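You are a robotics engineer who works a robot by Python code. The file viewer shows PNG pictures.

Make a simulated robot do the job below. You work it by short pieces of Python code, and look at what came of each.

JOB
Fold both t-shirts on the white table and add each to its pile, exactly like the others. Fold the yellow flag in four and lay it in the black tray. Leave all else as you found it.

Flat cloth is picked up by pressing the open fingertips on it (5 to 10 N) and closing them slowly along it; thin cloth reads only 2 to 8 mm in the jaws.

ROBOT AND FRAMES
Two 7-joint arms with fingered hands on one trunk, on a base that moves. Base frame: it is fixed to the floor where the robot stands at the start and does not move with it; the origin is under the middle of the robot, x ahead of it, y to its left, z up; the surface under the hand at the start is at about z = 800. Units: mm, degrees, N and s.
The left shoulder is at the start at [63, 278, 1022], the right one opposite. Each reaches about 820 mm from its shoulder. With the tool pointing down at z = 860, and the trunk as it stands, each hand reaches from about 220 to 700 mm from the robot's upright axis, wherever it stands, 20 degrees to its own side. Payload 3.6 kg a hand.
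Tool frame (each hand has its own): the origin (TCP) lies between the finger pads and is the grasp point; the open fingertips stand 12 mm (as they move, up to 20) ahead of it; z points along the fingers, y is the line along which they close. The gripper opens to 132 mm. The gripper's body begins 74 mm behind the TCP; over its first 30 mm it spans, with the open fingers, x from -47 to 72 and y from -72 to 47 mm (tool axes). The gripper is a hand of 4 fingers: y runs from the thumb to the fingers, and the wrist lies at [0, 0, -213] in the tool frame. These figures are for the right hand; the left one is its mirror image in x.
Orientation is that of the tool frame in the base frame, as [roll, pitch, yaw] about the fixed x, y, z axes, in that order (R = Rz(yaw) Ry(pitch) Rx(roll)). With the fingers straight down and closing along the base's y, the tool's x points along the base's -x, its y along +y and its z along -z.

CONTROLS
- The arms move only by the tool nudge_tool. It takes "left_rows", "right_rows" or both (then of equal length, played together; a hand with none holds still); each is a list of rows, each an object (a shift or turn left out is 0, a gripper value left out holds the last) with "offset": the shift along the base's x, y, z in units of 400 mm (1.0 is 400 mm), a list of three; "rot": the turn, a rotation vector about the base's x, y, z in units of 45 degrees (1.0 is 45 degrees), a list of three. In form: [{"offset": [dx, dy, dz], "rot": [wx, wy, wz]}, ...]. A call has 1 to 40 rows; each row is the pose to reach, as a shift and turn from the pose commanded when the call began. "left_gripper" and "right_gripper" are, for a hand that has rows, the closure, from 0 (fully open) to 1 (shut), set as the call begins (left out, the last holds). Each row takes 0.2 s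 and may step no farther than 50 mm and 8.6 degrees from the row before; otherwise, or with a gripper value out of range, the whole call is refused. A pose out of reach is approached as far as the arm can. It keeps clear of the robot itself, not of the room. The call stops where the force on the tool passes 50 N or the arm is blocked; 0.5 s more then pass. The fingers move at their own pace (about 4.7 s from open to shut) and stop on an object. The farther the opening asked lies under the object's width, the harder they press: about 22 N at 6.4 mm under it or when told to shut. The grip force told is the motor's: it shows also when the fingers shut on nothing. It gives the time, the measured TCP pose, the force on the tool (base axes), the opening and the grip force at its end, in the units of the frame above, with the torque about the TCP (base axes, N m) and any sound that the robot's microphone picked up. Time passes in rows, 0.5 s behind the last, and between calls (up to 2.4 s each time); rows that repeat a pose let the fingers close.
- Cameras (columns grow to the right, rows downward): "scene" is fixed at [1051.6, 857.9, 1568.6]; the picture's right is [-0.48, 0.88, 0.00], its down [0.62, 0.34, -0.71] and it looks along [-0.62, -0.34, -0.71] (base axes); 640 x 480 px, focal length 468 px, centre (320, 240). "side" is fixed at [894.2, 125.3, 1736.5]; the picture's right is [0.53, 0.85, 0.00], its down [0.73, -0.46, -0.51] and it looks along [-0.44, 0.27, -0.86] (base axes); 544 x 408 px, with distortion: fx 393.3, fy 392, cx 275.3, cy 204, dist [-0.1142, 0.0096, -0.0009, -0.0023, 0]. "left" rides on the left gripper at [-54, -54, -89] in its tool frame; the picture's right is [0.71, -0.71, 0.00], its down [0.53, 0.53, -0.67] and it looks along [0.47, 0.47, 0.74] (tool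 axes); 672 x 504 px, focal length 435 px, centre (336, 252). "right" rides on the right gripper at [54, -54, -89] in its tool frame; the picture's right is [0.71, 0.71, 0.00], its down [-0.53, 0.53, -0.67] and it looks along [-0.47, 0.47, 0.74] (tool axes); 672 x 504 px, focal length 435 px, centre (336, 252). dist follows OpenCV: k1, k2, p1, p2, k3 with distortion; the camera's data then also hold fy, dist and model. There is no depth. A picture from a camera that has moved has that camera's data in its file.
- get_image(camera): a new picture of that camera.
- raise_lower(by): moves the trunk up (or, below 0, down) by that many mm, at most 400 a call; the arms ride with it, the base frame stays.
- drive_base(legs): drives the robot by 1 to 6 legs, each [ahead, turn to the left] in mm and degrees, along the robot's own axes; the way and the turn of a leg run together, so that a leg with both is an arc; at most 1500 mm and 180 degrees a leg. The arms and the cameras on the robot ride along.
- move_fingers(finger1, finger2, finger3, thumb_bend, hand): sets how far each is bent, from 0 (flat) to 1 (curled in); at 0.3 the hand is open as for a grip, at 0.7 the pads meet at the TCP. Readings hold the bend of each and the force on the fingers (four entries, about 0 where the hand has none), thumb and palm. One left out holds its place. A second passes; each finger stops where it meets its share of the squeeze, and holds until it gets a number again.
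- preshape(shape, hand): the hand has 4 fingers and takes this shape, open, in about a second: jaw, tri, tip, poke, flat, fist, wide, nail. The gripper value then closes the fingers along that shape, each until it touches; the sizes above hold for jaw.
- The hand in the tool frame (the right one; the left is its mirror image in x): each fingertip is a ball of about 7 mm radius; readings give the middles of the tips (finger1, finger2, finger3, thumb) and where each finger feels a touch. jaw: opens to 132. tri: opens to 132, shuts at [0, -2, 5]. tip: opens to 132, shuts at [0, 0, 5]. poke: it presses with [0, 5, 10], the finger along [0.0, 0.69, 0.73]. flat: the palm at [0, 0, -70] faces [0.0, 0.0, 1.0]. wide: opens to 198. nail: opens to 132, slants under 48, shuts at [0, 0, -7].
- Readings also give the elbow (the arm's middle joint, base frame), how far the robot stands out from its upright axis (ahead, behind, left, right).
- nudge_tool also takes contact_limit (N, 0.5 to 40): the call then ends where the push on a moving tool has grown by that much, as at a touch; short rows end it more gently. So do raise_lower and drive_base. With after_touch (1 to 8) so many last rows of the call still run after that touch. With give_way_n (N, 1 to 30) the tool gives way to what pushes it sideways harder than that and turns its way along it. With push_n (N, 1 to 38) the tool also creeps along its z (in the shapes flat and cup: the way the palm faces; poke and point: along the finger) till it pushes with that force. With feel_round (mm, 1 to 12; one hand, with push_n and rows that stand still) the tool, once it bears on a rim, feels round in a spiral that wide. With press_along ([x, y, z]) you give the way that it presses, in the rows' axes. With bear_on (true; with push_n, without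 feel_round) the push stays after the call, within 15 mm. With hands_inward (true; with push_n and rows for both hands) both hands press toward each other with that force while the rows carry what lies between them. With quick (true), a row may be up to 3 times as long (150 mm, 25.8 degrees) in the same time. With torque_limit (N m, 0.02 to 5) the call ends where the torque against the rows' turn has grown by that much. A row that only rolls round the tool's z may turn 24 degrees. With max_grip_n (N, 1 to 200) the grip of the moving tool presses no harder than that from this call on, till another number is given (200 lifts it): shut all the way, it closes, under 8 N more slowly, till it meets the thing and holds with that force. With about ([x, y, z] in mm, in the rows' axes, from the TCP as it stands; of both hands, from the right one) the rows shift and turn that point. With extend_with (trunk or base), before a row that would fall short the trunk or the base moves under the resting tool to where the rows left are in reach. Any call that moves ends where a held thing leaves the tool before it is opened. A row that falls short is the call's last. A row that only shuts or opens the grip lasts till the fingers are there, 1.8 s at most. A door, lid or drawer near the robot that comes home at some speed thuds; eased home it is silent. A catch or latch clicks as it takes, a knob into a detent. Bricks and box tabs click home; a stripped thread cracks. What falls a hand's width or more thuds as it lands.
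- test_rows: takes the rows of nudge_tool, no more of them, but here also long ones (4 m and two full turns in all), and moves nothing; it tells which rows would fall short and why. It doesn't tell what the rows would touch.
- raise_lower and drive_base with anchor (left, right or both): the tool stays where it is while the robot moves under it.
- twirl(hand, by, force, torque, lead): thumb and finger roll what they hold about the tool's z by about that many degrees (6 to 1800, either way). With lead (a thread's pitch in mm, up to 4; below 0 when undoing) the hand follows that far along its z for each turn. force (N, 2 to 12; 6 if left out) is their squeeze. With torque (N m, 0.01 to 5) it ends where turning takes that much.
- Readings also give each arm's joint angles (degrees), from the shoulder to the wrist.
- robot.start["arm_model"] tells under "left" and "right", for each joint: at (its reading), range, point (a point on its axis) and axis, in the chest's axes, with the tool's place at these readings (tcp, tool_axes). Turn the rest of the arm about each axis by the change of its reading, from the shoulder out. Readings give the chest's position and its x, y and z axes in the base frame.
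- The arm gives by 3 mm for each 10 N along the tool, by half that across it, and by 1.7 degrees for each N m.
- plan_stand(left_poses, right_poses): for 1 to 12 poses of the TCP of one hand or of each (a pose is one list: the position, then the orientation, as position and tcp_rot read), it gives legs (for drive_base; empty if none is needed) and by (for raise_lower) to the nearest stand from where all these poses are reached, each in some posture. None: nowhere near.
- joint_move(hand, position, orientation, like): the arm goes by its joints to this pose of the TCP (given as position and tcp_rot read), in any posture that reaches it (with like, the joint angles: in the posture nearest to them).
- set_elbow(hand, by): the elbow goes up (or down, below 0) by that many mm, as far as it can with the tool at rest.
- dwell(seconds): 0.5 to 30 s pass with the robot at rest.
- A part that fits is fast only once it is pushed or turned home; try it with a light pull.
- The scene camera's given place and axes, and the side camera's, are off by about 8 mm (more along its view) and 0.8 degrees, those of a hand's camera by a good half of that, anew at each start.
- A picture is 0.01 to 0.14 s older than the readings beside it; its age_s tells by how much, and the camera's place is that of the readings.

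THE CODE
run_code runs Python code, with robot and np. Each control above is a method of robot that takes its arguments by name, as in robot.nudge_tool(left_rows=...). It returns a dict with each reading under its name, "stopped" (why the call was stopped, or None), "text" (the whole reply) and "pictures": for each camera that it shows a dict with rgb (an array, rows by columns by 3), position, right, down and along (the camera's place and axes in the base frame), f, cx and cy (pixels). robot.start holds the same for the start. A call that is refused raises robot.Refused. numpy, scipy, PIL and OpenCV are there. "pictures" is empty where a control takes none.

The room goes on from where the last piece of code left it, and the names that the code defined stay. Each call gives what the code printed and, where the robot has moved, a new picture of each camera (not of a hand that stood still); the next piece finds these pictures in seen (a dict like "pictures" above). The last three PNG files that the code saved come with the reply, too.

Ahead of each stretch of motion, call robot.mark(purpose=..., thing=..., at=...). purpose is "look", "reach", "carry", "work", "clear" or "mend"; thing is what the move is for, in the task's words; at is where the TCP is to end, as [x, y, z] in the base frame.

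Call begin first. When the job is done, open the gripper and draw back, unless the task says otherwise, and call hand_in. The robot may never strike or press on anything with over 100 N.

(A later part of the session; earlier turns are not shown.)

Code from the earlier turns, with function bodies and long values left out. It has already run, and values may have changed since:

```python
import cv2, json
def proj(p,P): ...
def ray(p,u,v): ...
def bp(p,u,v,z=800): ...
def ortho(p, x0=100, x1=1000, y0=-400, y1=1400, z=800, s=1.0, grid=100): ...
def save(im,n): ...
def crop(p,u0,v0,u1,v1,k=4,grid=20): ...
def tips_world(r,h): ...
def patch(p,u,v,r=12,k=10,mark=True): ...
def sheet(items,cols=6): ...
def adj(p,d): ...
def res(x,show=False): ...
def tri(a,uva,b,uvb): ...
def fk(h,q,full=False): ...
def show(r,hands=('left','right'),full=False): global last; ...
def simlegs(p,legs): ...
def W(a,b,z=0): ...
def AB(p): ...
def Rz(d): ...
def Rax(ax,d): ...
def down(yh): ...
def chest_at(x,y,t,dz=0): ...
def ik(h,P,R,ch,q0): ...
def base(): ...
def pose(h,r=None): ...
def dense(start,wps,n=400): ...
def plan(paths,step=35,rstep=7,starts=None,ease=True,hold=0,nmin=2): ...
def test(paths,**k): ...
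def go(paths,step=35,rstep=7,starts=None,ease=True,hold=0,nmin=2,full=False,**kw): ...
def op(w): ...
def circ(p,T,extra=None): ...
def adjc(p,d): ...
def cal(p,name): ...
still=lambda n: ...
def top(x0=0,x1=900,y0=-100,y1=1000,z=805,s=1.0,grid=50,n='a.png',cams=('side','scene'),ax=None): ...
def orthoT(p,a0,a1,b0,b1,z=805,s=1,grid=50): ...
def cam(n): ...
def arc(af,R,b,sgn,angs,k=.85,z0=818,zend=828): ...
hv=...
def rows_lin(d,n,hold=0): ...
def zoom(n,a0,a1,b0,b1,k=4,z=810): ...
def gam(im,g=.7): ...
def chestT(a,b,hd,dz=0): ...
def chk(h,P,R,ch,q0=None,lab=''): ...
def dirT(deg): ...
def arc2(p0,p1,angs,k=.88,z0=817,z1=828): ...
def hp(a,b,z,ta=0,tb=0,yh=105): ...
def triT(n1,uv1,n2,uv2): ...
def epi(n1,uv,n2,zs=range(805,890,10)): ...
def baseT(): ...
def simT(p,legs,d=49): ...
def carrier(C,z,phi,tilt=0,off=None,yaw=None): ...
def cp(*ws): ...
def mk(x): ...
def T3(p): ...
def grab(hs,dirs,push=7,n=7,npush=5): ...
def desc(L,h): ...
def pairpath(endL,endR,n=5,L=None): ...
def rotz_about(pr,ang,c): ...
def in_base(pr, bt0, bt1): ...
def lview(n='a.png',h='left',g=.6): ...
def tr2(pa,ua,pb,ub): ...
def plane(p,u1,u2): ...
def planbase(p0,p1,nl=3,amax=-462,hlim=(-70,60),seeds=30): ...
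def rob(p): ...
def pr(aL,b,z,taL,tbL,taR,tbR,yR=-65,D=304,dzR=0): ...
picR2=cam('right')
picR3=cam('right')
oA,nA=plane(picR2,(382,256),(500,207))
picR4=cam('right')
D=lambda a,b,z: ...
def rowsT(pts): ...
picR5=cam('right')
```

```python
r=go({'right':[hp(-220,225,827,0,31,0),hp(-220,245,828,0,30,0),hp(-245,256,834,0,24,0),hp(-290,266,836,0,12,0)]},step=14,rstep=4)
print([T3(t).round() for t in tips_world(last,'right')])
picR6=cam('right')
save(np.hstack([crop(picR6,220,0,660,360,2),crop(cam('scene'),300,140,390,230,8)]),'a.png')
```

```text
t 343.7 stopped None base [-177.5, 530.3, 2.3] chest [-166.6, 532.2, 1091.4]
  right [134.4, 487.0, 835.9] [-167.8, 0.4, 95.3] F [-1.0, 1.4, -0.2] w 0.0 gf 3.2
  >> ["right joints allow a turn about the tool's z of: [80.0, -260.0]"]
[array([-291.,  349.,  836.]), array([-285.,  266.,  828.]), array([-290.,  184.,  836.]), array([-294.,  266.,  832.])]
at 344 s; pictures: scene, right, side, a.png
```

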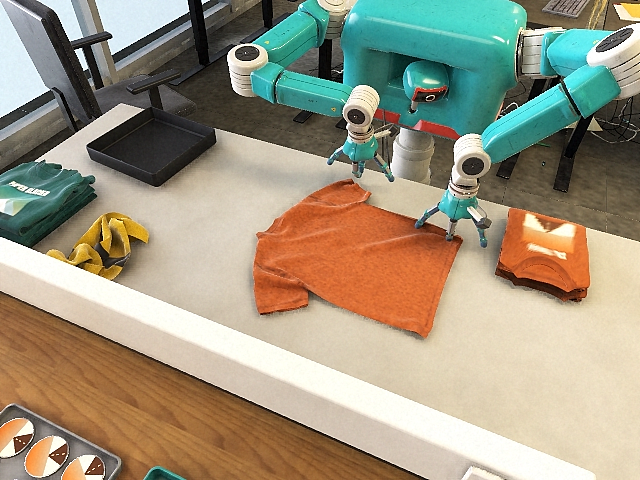

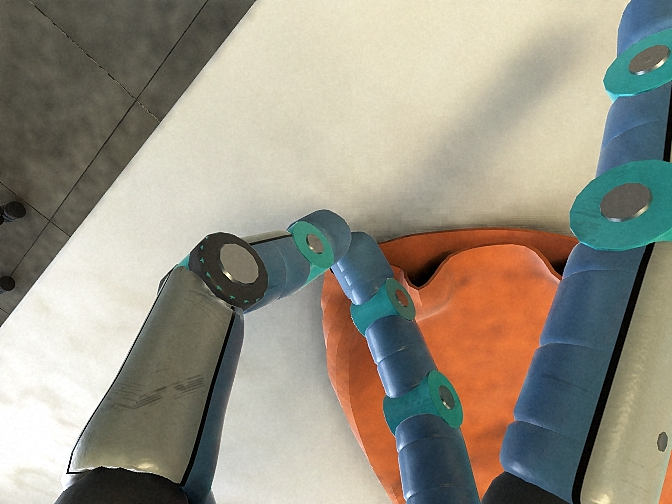

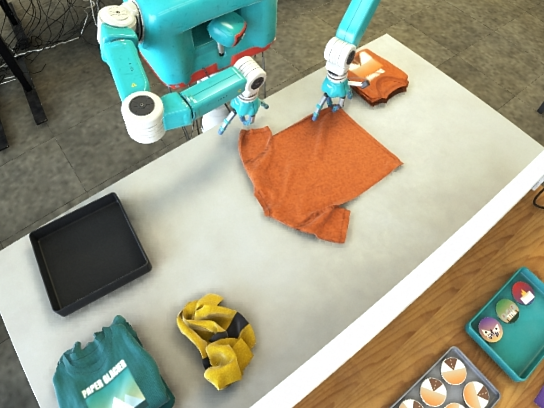

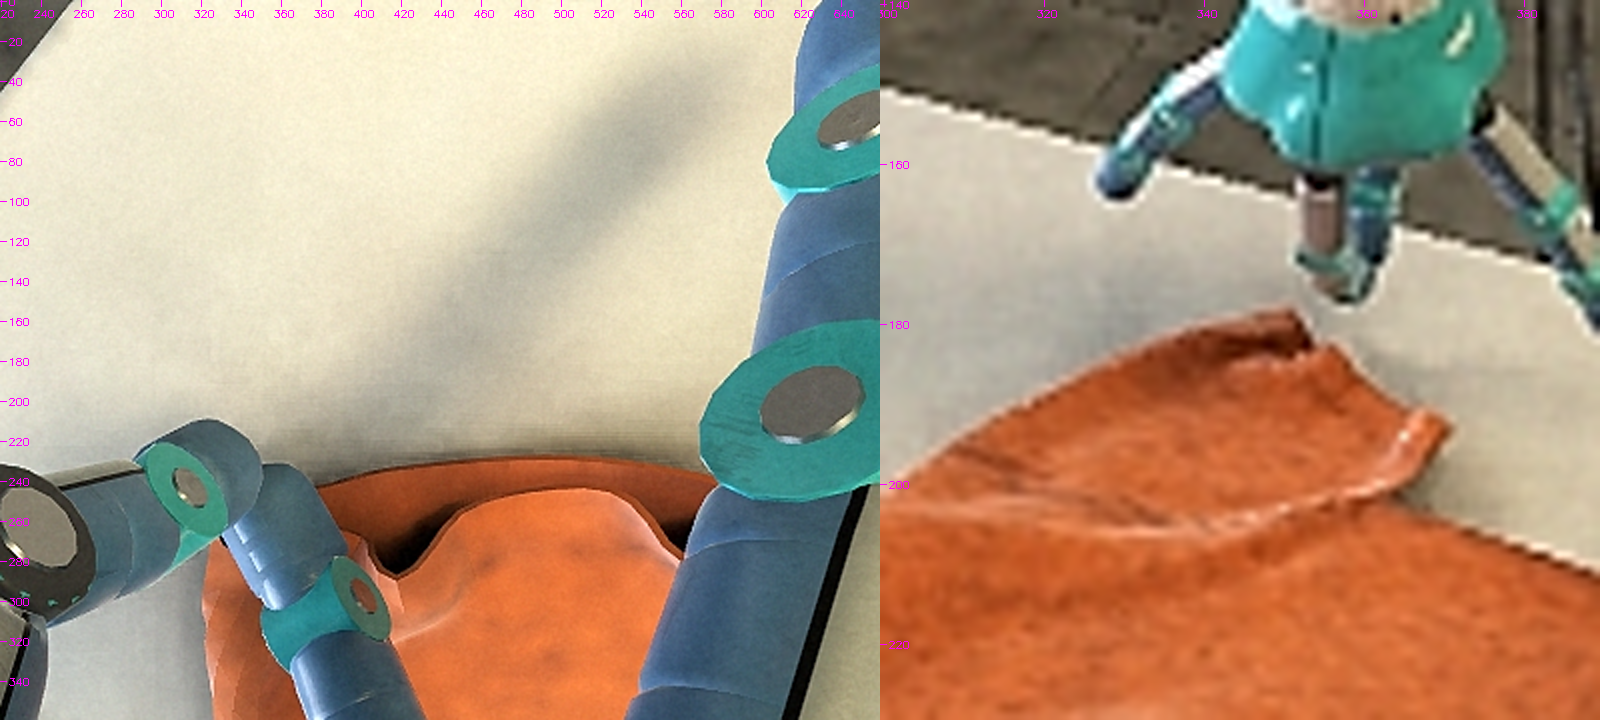

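```python
ims=[orthoT(cam(c),-330,-30,90,390,809,2.0,20) for c in('side','scene','right')]
save(np.hstack(ims),'a.png')
```

```text
at 344 s; pictures: a.png
```

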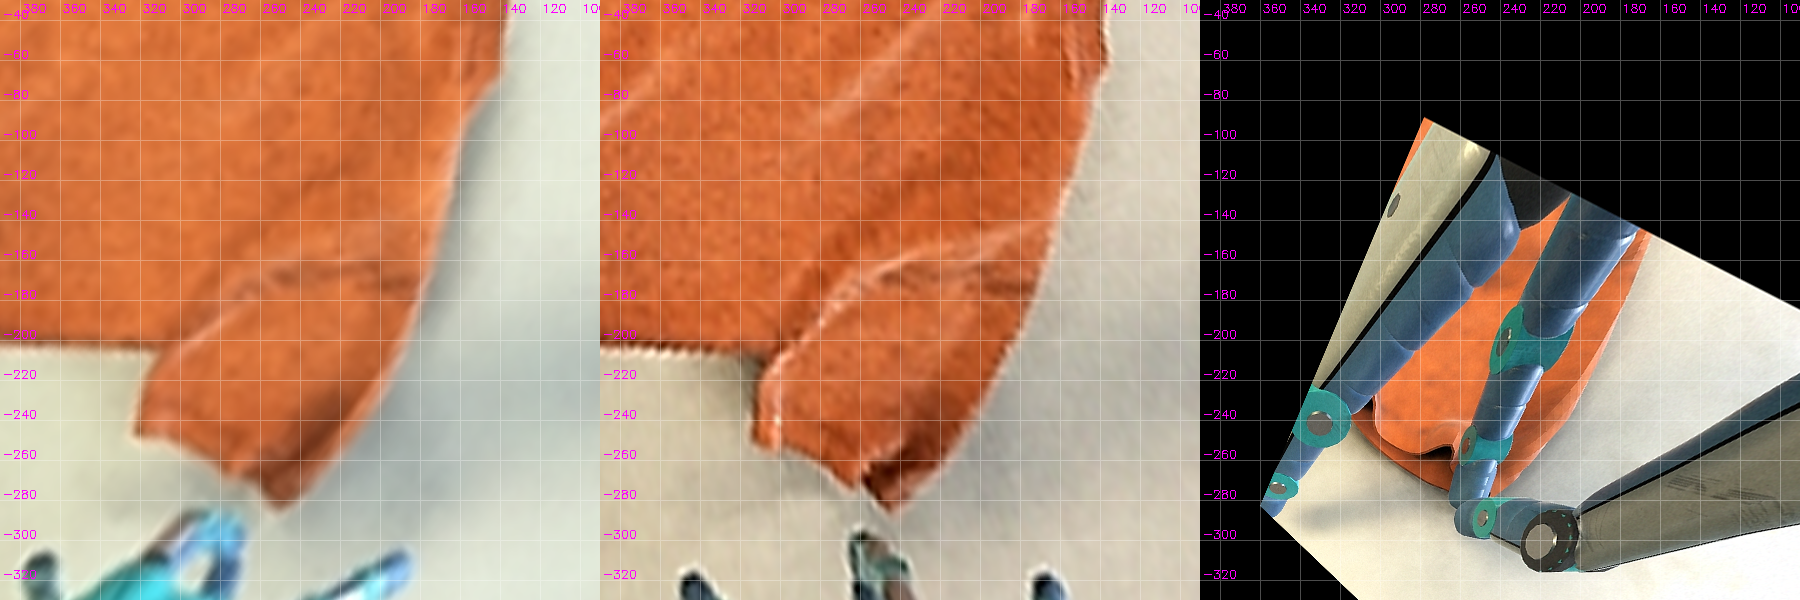

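```python
robot.mark(purpose='reach',thing='orange t-shirt',at=W(-263,251,816).tolist())
r=go({'right':[hp(-282,262,850,0,8,-10),hp(-264,252,845,0,0,-28),hp(-263,251,821,0,0,-28)]},step=10,rstep=5,right_gripper=op(42))
print([T3(t).round() for t in tips_world(last,'right')])
hv('b.png',z=809)
```

```text
t 346.2 stopped None base [-177.5, 530.3, 2.3] chest [-166.6, 532.2, 1091.4]
  right [163.3, 474.8, 820.8] [179.7, -0.1, 67.1] F [-1.1, 1.3, -0.5] w 42.9 gf 0.0
  >> ["right joints allow a turn about the tool's z of: [50.0, -290.0]"]
[array([-217.,  336.,  831.]), array([-238.,  238.,  816.]), array([-304.,  172.,  825.]), array([-287.,  264.,  816.])]
at 346 s; pictures: scene, right, side, b.png
```

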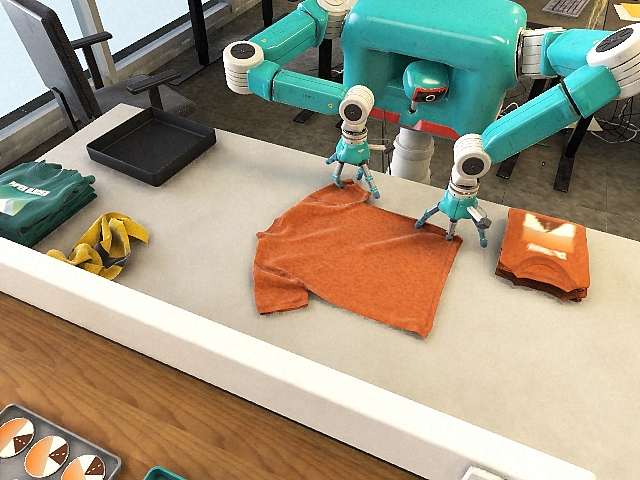

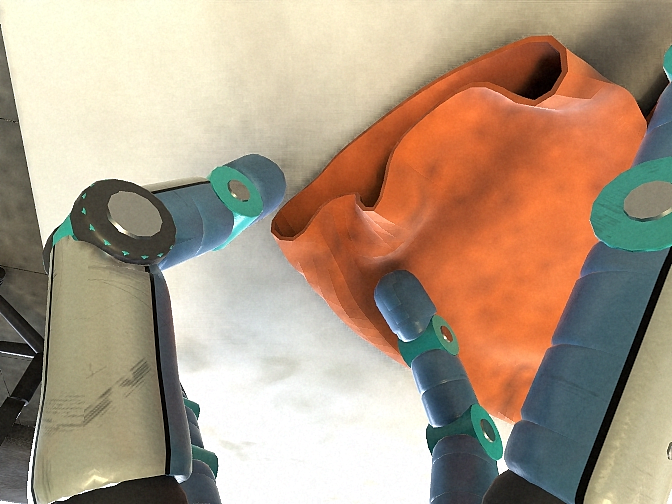

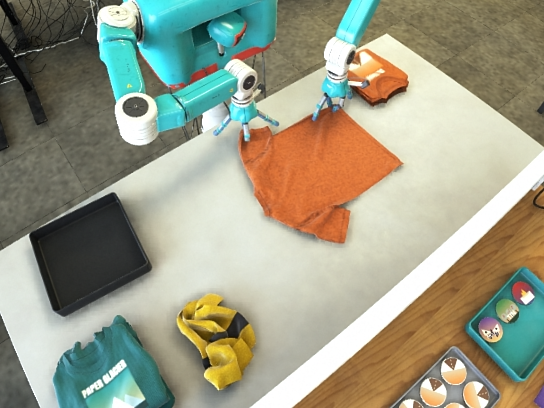

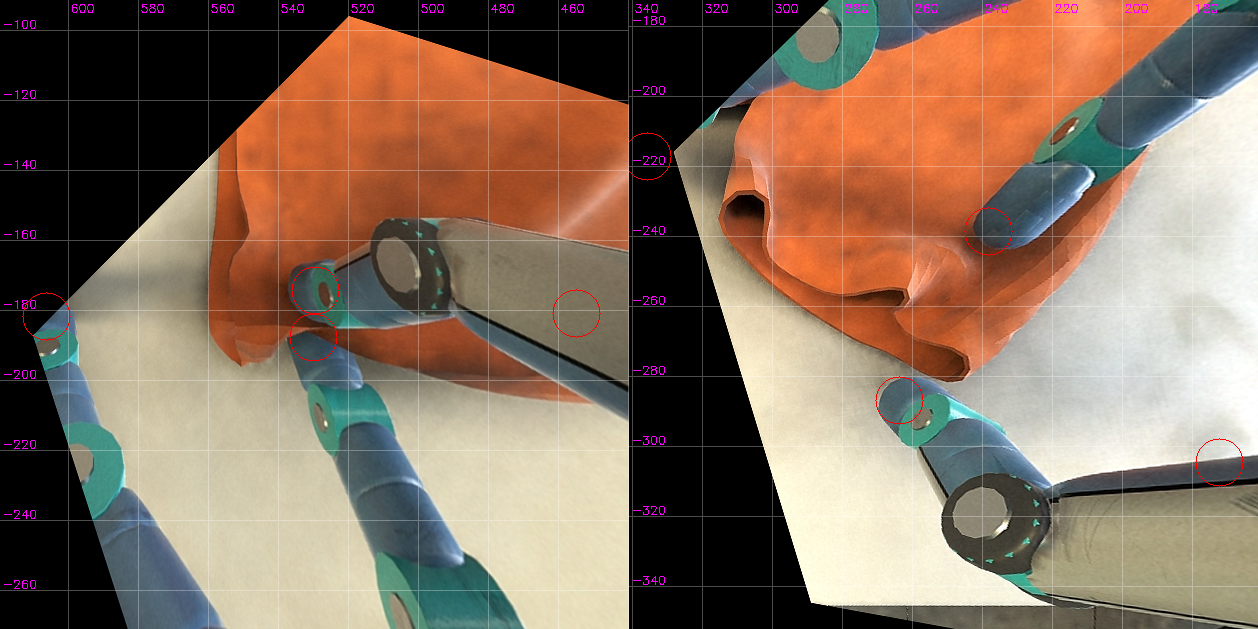

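```python
r=grab(['right'],{'right':dirT(-28)*14},push=7)
print([T3(t).round() for t in tips_world(last,'right')])
hv('b.png',z=809)
```

```text
t 347.5 stopped None base [-177.5, 530.3, 2.3] chest [-167.0, 532.2, 1091.5]
  right [163.3, 475.0, 814.2] [179.5, -0.2, 67.0] F [-0.9, 0.8, 7.3] w 44.7 gf 0.0
t 350.0 stopped None base [-177.5, 530.3, 2.3] chest [-167.5, 532.2, 1091.2]
  right [175.1, 470.4, 815.6] [179.8, -0.3, 67.1] F [-2.1, 2.2, 9.1] w 0.0 gf 22.0
    tips [[95.8, -0.2, -9.0], [-0.1, 9.9, 4.4], [-96.3, 0.0, -8.2], [0.4, -3.9, 7.2]] bend [0.04, 0.68, 0.05, 0.7] ff [0.0, 0.1, 0.0, 0.1, 4.7, 0.0] 
    q [78.9, 36.1, -78.5, 116.1, 78.8, -84.6, 120.9] elbow [184.9, 181.8, 1061.8]
right [-251.1  245.7]
[array([-206.,  330.,  825.]), array([-242.,  241.,  811.]), array([-296.,  161.,  823.]), array([-254.,  248.,  808.])]
at 350 s; pictures: scene, right, side, b.png
```

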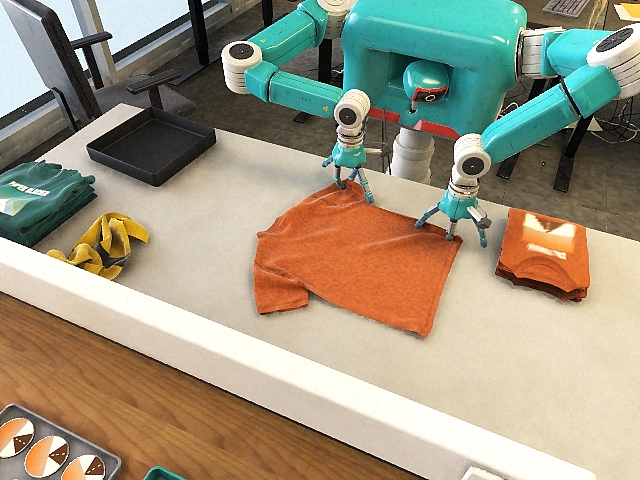

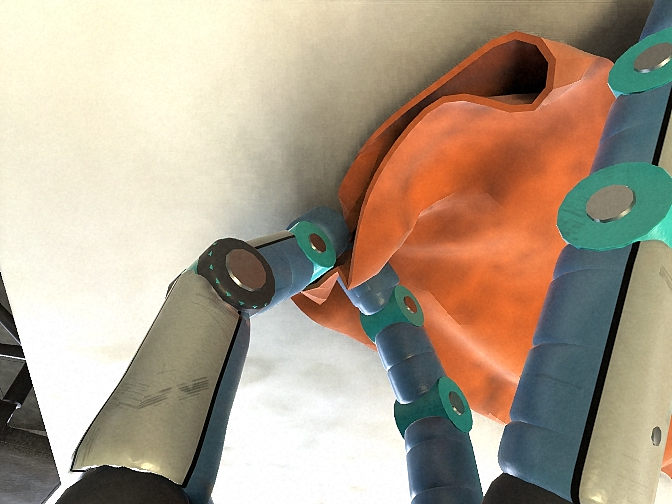

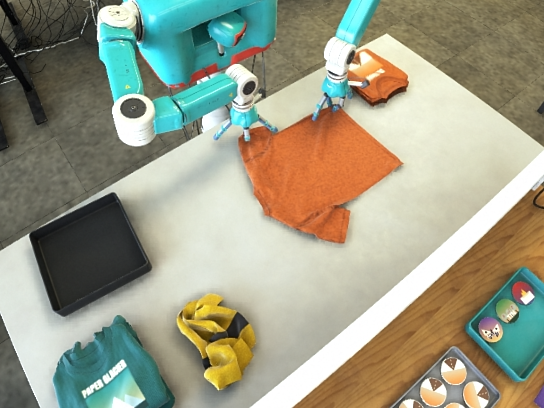

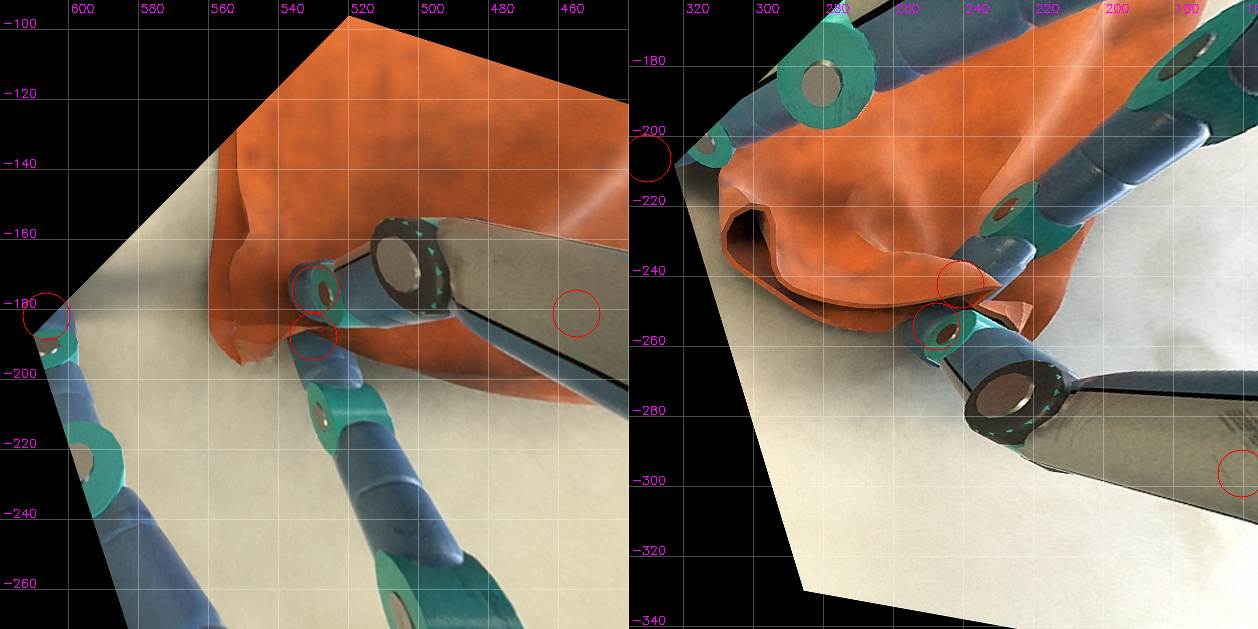

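```python
angs=[30,60,90,120,150,180]
pl=arc2((-181,530),(-99,530),angs,k=.9,z0=819,z1=828);prr=arc2((-251,246),(-28,243),angs,k=.9,z0=817,z1=830)
paths={'left':[(p,hp(0,0,0,0,18*(t/180)**1.5,180)[1]) for p,t in zip(pl,angs)],'right':[(p,hp(0,0,0,0,0,-28+50*t/180)[1]) for p,t in zip(prr,angs)]}
t=robot.test_rows(**plan(paths,step=22,rstep=5));print(t['text'][:40])
if 'every row' in t['text']:
    robot.mark(purpose='work',thing='orange t-shirt',at=prr[-1].tolist())
    r=go(paths,step=22,rstep=5)
    ims=[orthoT(cam(c),-260,230,80,620,810,1.5,50) for c in('side','scene')]
    save(np.hstack(ims),'a.png');hv('b.png',z=812)
```

```text
every row is in reach
left fingertips at
t 354.9 stopped None base [-177.5, 530.3, 2.3] chest [-166.3, 532.4, 1091.4]
  left [302.1, 767.6, 825.7] [162.3, -0.2, -85.2] F [-3.2, -1.2, 2.1] w 0.0 gf 21.7
  right [398.5, 486.6, 825.4] [-180.0, 0.3, 117.0] F [-0.9, 1.0, -0.2] w 0.0 gf 21.9
  >> ["left joints allow a turn about the tool's z of: [220.0, -150.0]", "right joints allow a turn about the tool's z of: [150.0, -190.0]"]
at 355 s; pictures: scene, right, left, side, a.png, b.png
```

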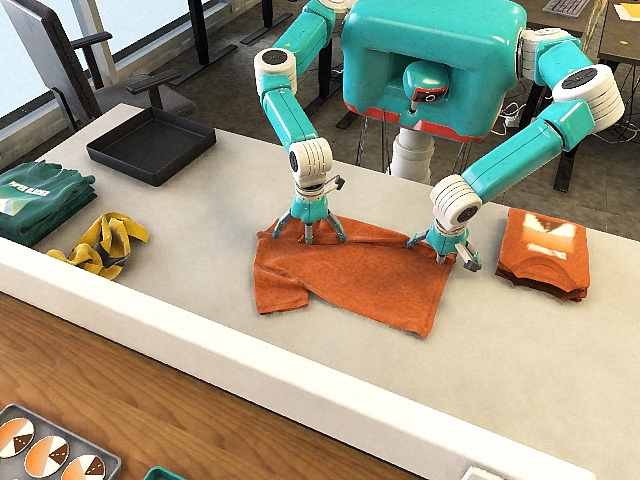

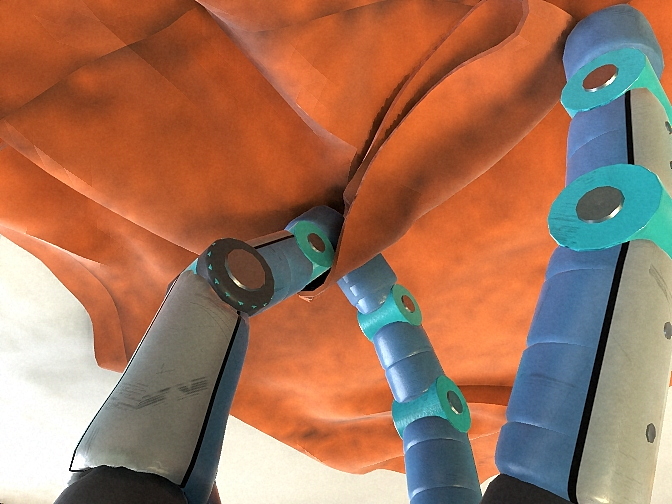

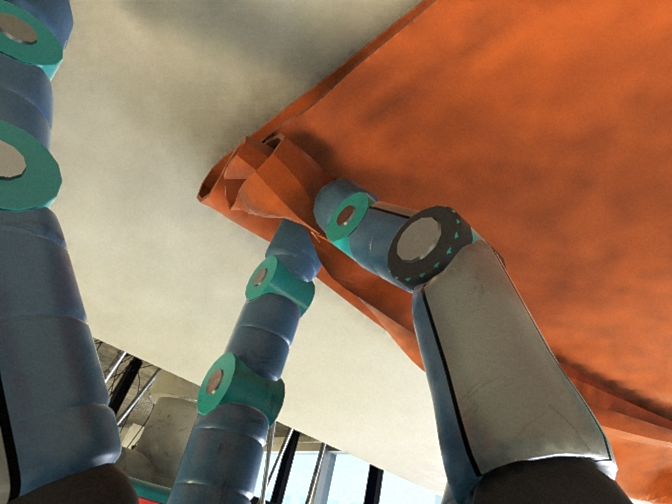

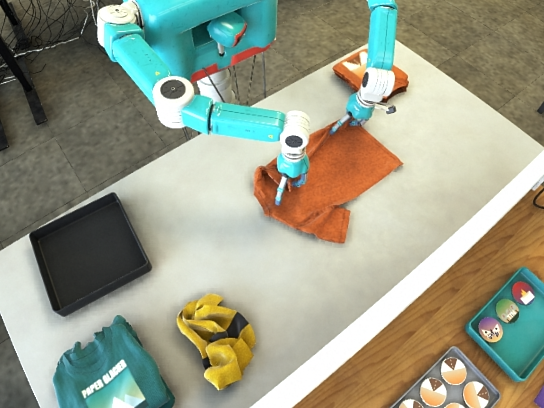

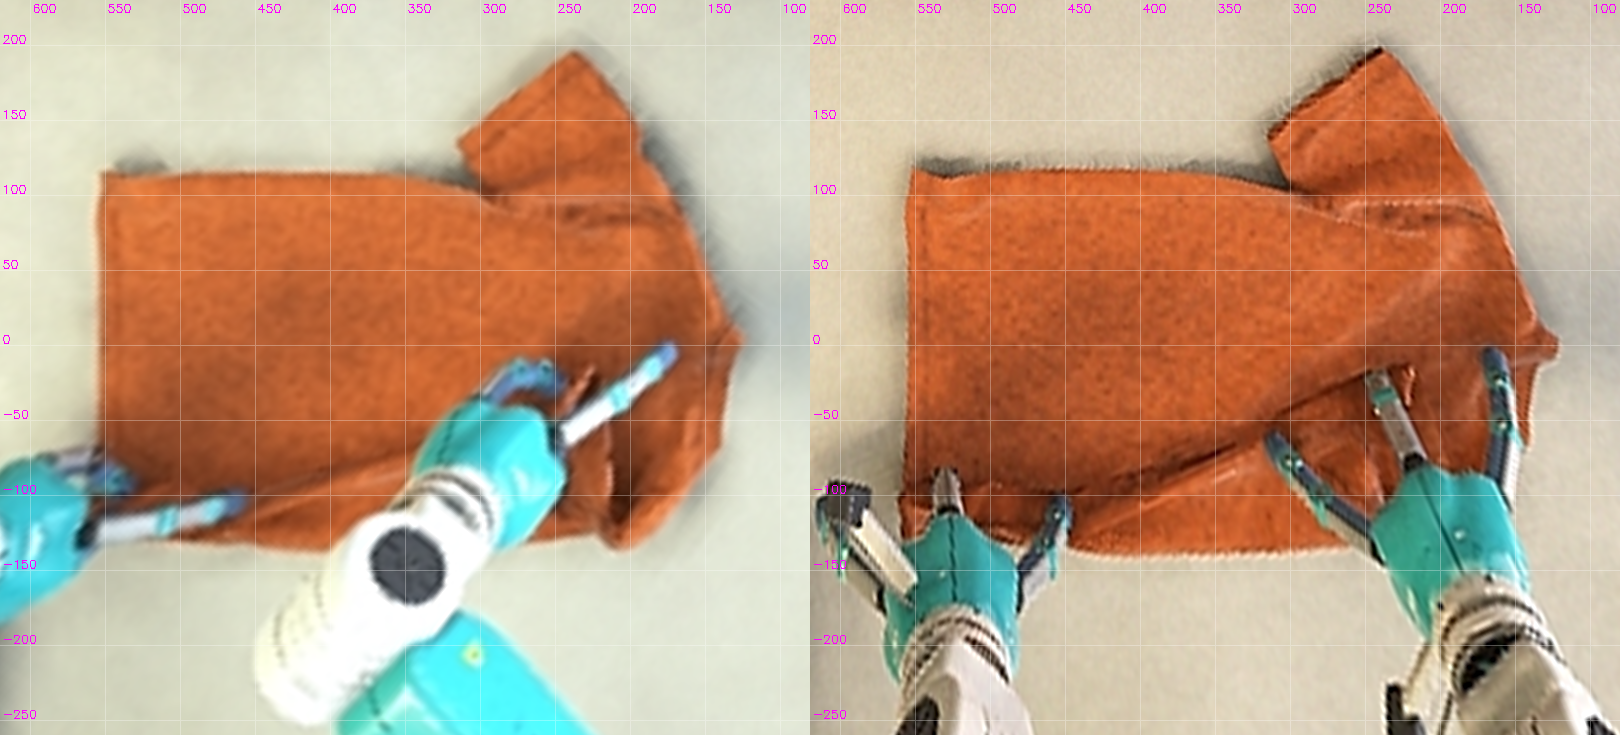

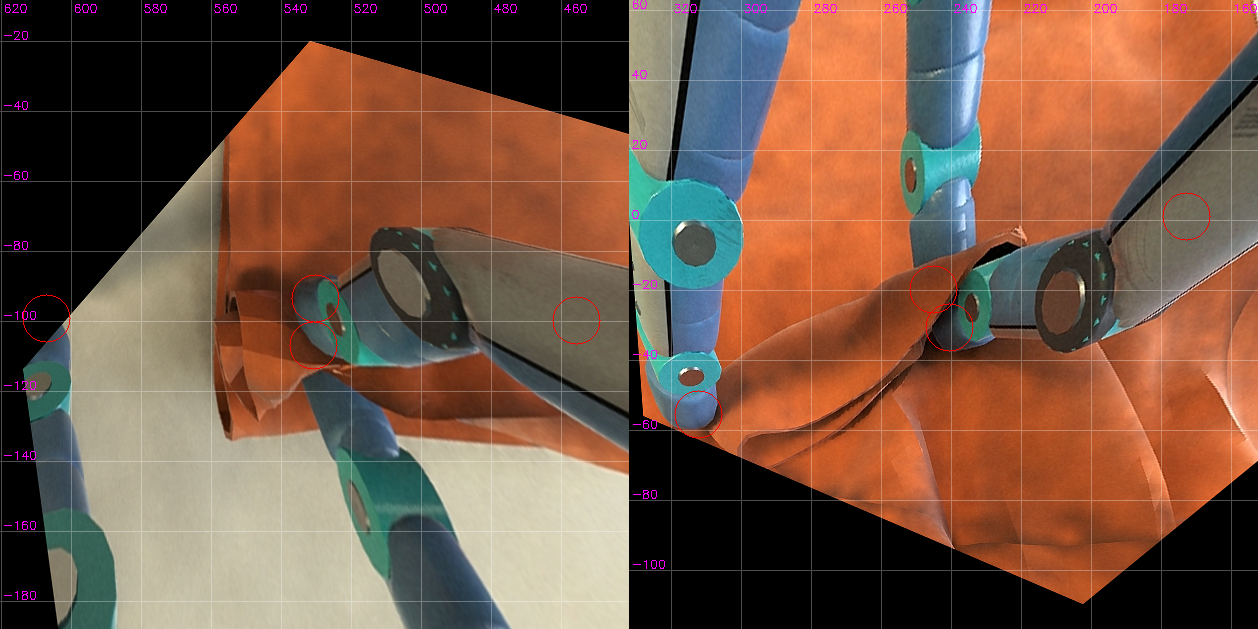

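```python
save(np.hstack([crop(cam('scene'),245,195,485,285,5),]),'a.png')
save(np.hstack([crop(cam('side'),240,130,340,230,8),crop(cam('right'),0,100,336,500,2)]),'b.png')
```

```text
at 355 s; pictures: a.png, b.png
```

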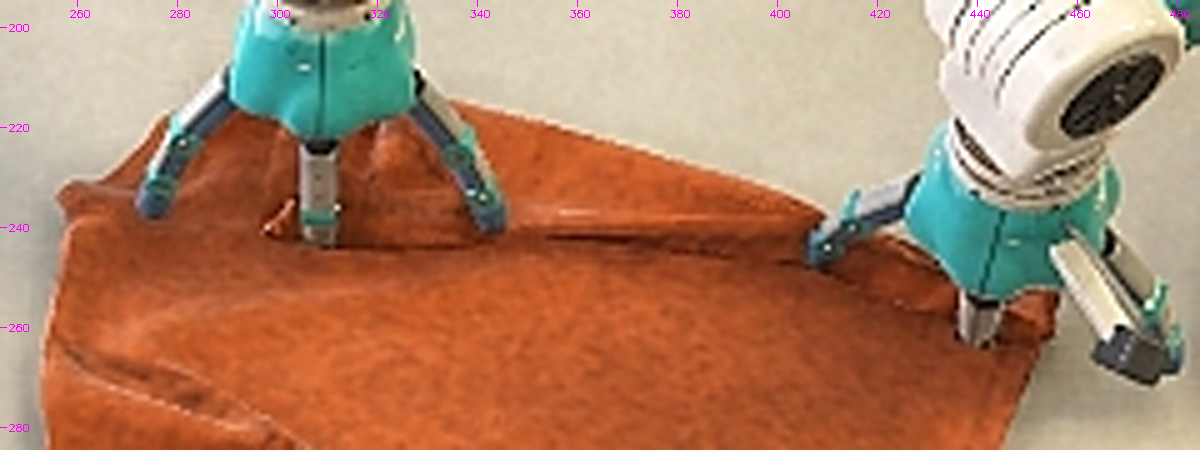

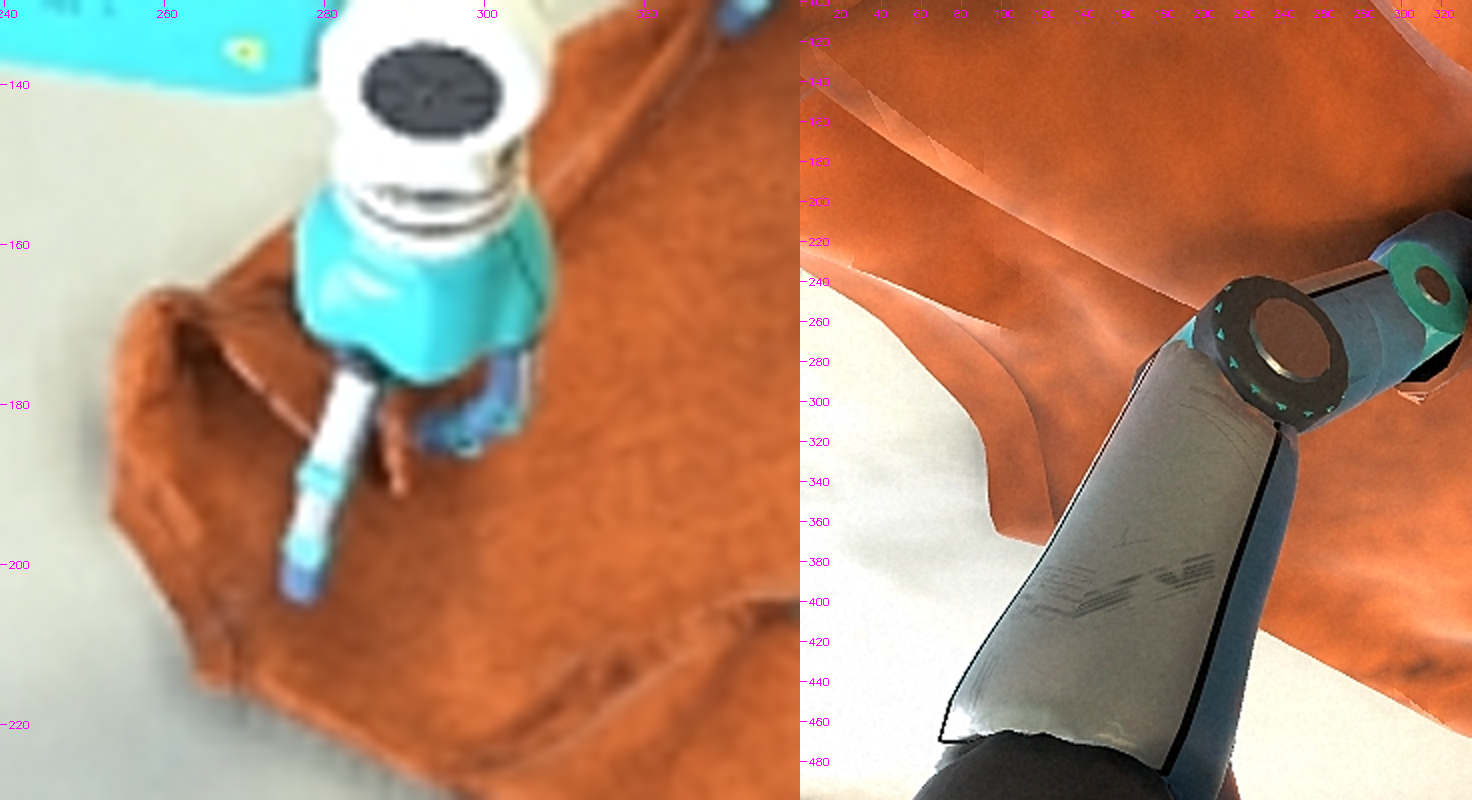

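```python
B0=baseT();legs=[[118,11]];B1=simT(B0,legs);print(B1)
robot.mark(purpose='clear',thing='orange t-shirt',at=W(10,255,880).tolist())
r=go({'left':[hp(-92,530,827,0,12,180),hp(-80,530,828,0,4,180),hp(-68,530,829,0,0,180)],'right':[hp(-22,245,828,0,0,22),hp(-14,249,829,0,-2,22),hp(-4,253,831,0,-5,22)]},step=6,rstep=3,left_gripper=op(42),right_gripper=op(42))
gL=in_base(hp(103,528,890,0,0,180),B1,B0);gR=in_base(hp(160,243,890,0,-4,36),B1,B0);print(T3(gL[0]),T3(gR[0]))
paths={'left':[hp(-38,530,831,0,-4,180),hp(-20,500,875,0,-2,175),gL],'right':[hp(22,262,836,0,-10,22),hp(25,215,880,0,-8,24),gR]}
t=robot.test_rows(**plan(paths,step=25));print(t['text'][:40])
if 'every row' in t['text']:
    r=go(paths,step=25)
    ims=[orthoT(cam(c),-260,230,80,620,810,1.5,50) for c in('side','scene')]
    save(np.hstack(ims),'a.png')
```

```text
[-478.76946676  332.86757192    8.2       ]
t 357.3 stopped None base [-177.5, 530.3, 2.3] chest [-166.3, 532.5, 1091.8]
  left [331.6, 769.5, 828.7] [-180.0, 0.1, -84.9] F [-4.0, -0.4, 2.0] w 42.9 gf 0.1
  right [420.9, 499.7, 830.4] [175.3, 2.0, 116.8] F [-0.9, 0.7, -0.5] w 43.2 gf 0.1
  >> ["left joints allow a turn about the tool's z of: [220.0, -140.0]", "right joints allow a turn about the tool's z of: [150.0, -190.0]"]
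[ 11.4 417.2 890. ] [ 13.  126.6 890. ]
every row is in reach
left fingertips at
t 359.5 stopped None base [-177.5, 530.3, 2.3] chest [-166.2, 532.7, 1091.1]
  left [421.5, 665.3, 890.2] [179.8, -0.2, -96.0] F [-3.6, -0.2, 1.6] w 42.9 gf 0.0
  right [447.9, 375.2, 890.4] [177.0, 2.2, 120.1] F [-0.9, 1.3, -0.3] w 43.2 gf 0.0
  >> ["left joints allow a turn about the tool's z of: [200.0, -150.0]", "right joints allow a turn about the tool's z of: [160.0, -180.0]"]
at 359 s; pictures: scene, right, left, side, a.png
```

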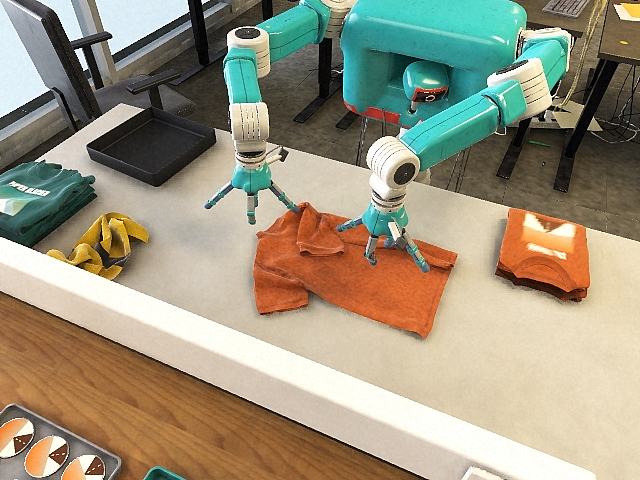

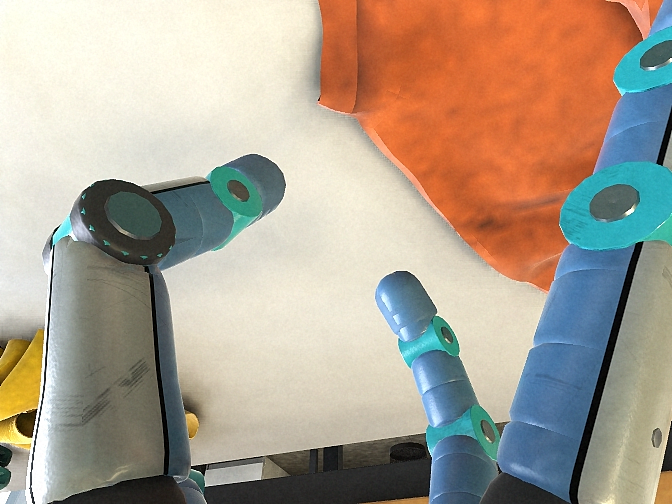

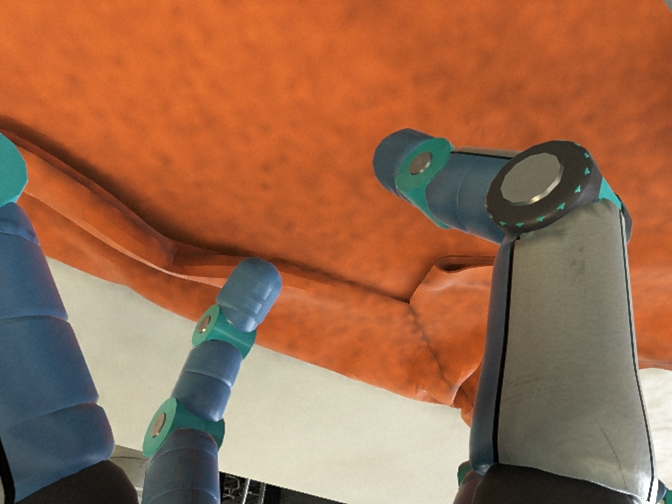

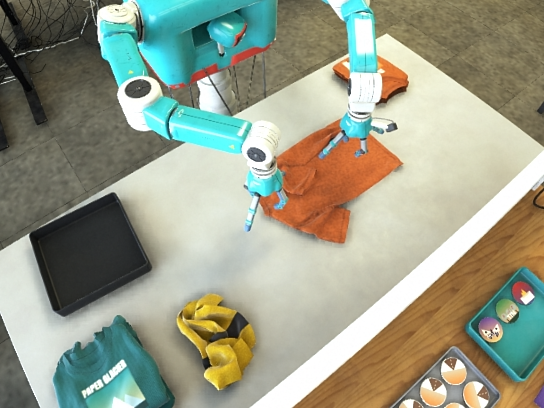

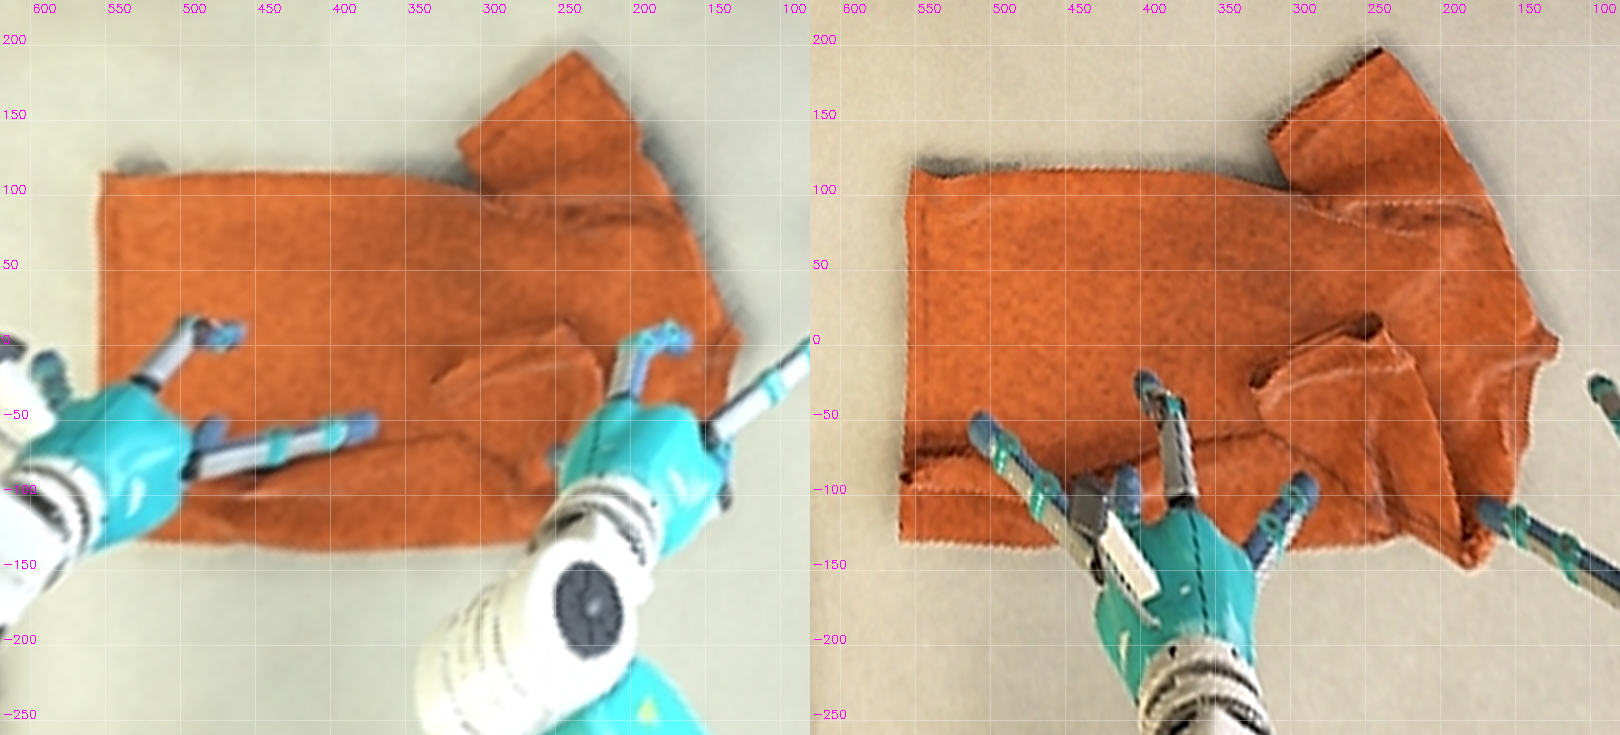

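```python
picL=cam('left')
robot.mark(purpose='reach',thing='orange t-shirt',at=W(160,243,890).tolist())
r=show(robot.drive_base(legs=legs));print(baseT(),[T3(pose(h)[0]) for h in('left','right')])
ims=[orthoT(cam(c),-260,230,80,620,810,1.5,50) for c in('side','scene')]
save(np.hstack(ims),'a.png')
save(np.vstack([crop(cam('scene'),245,195,485,285,5),cv2.resize(crop(cam('left'),0,130,672,400,2),(1200,482))]),'b.png')
```

```text
t 361.3 stopped None base [-57.8, 540.6, 13.6] chest [-46.7, 543.9, 1091.0]
  left [504.3, 787.9, 889.7] [179.9, -0.2, -84.8] F [-3.4, -1.6, 1.4] w 42.9 gf 0.0
  right [586.6, 508.4, 890.2] [177.0, 2.2, 131.3] F [-1.1, 0.7, -0.6] w 43.2 gf 0.0
[-476.8  336.3    8.5] [array([105.1, 532.7, 889.7]), array([162.2, 247. , 890.2])]
at 361 s; pictures: scene, right, left, side, a.png, b.png
```

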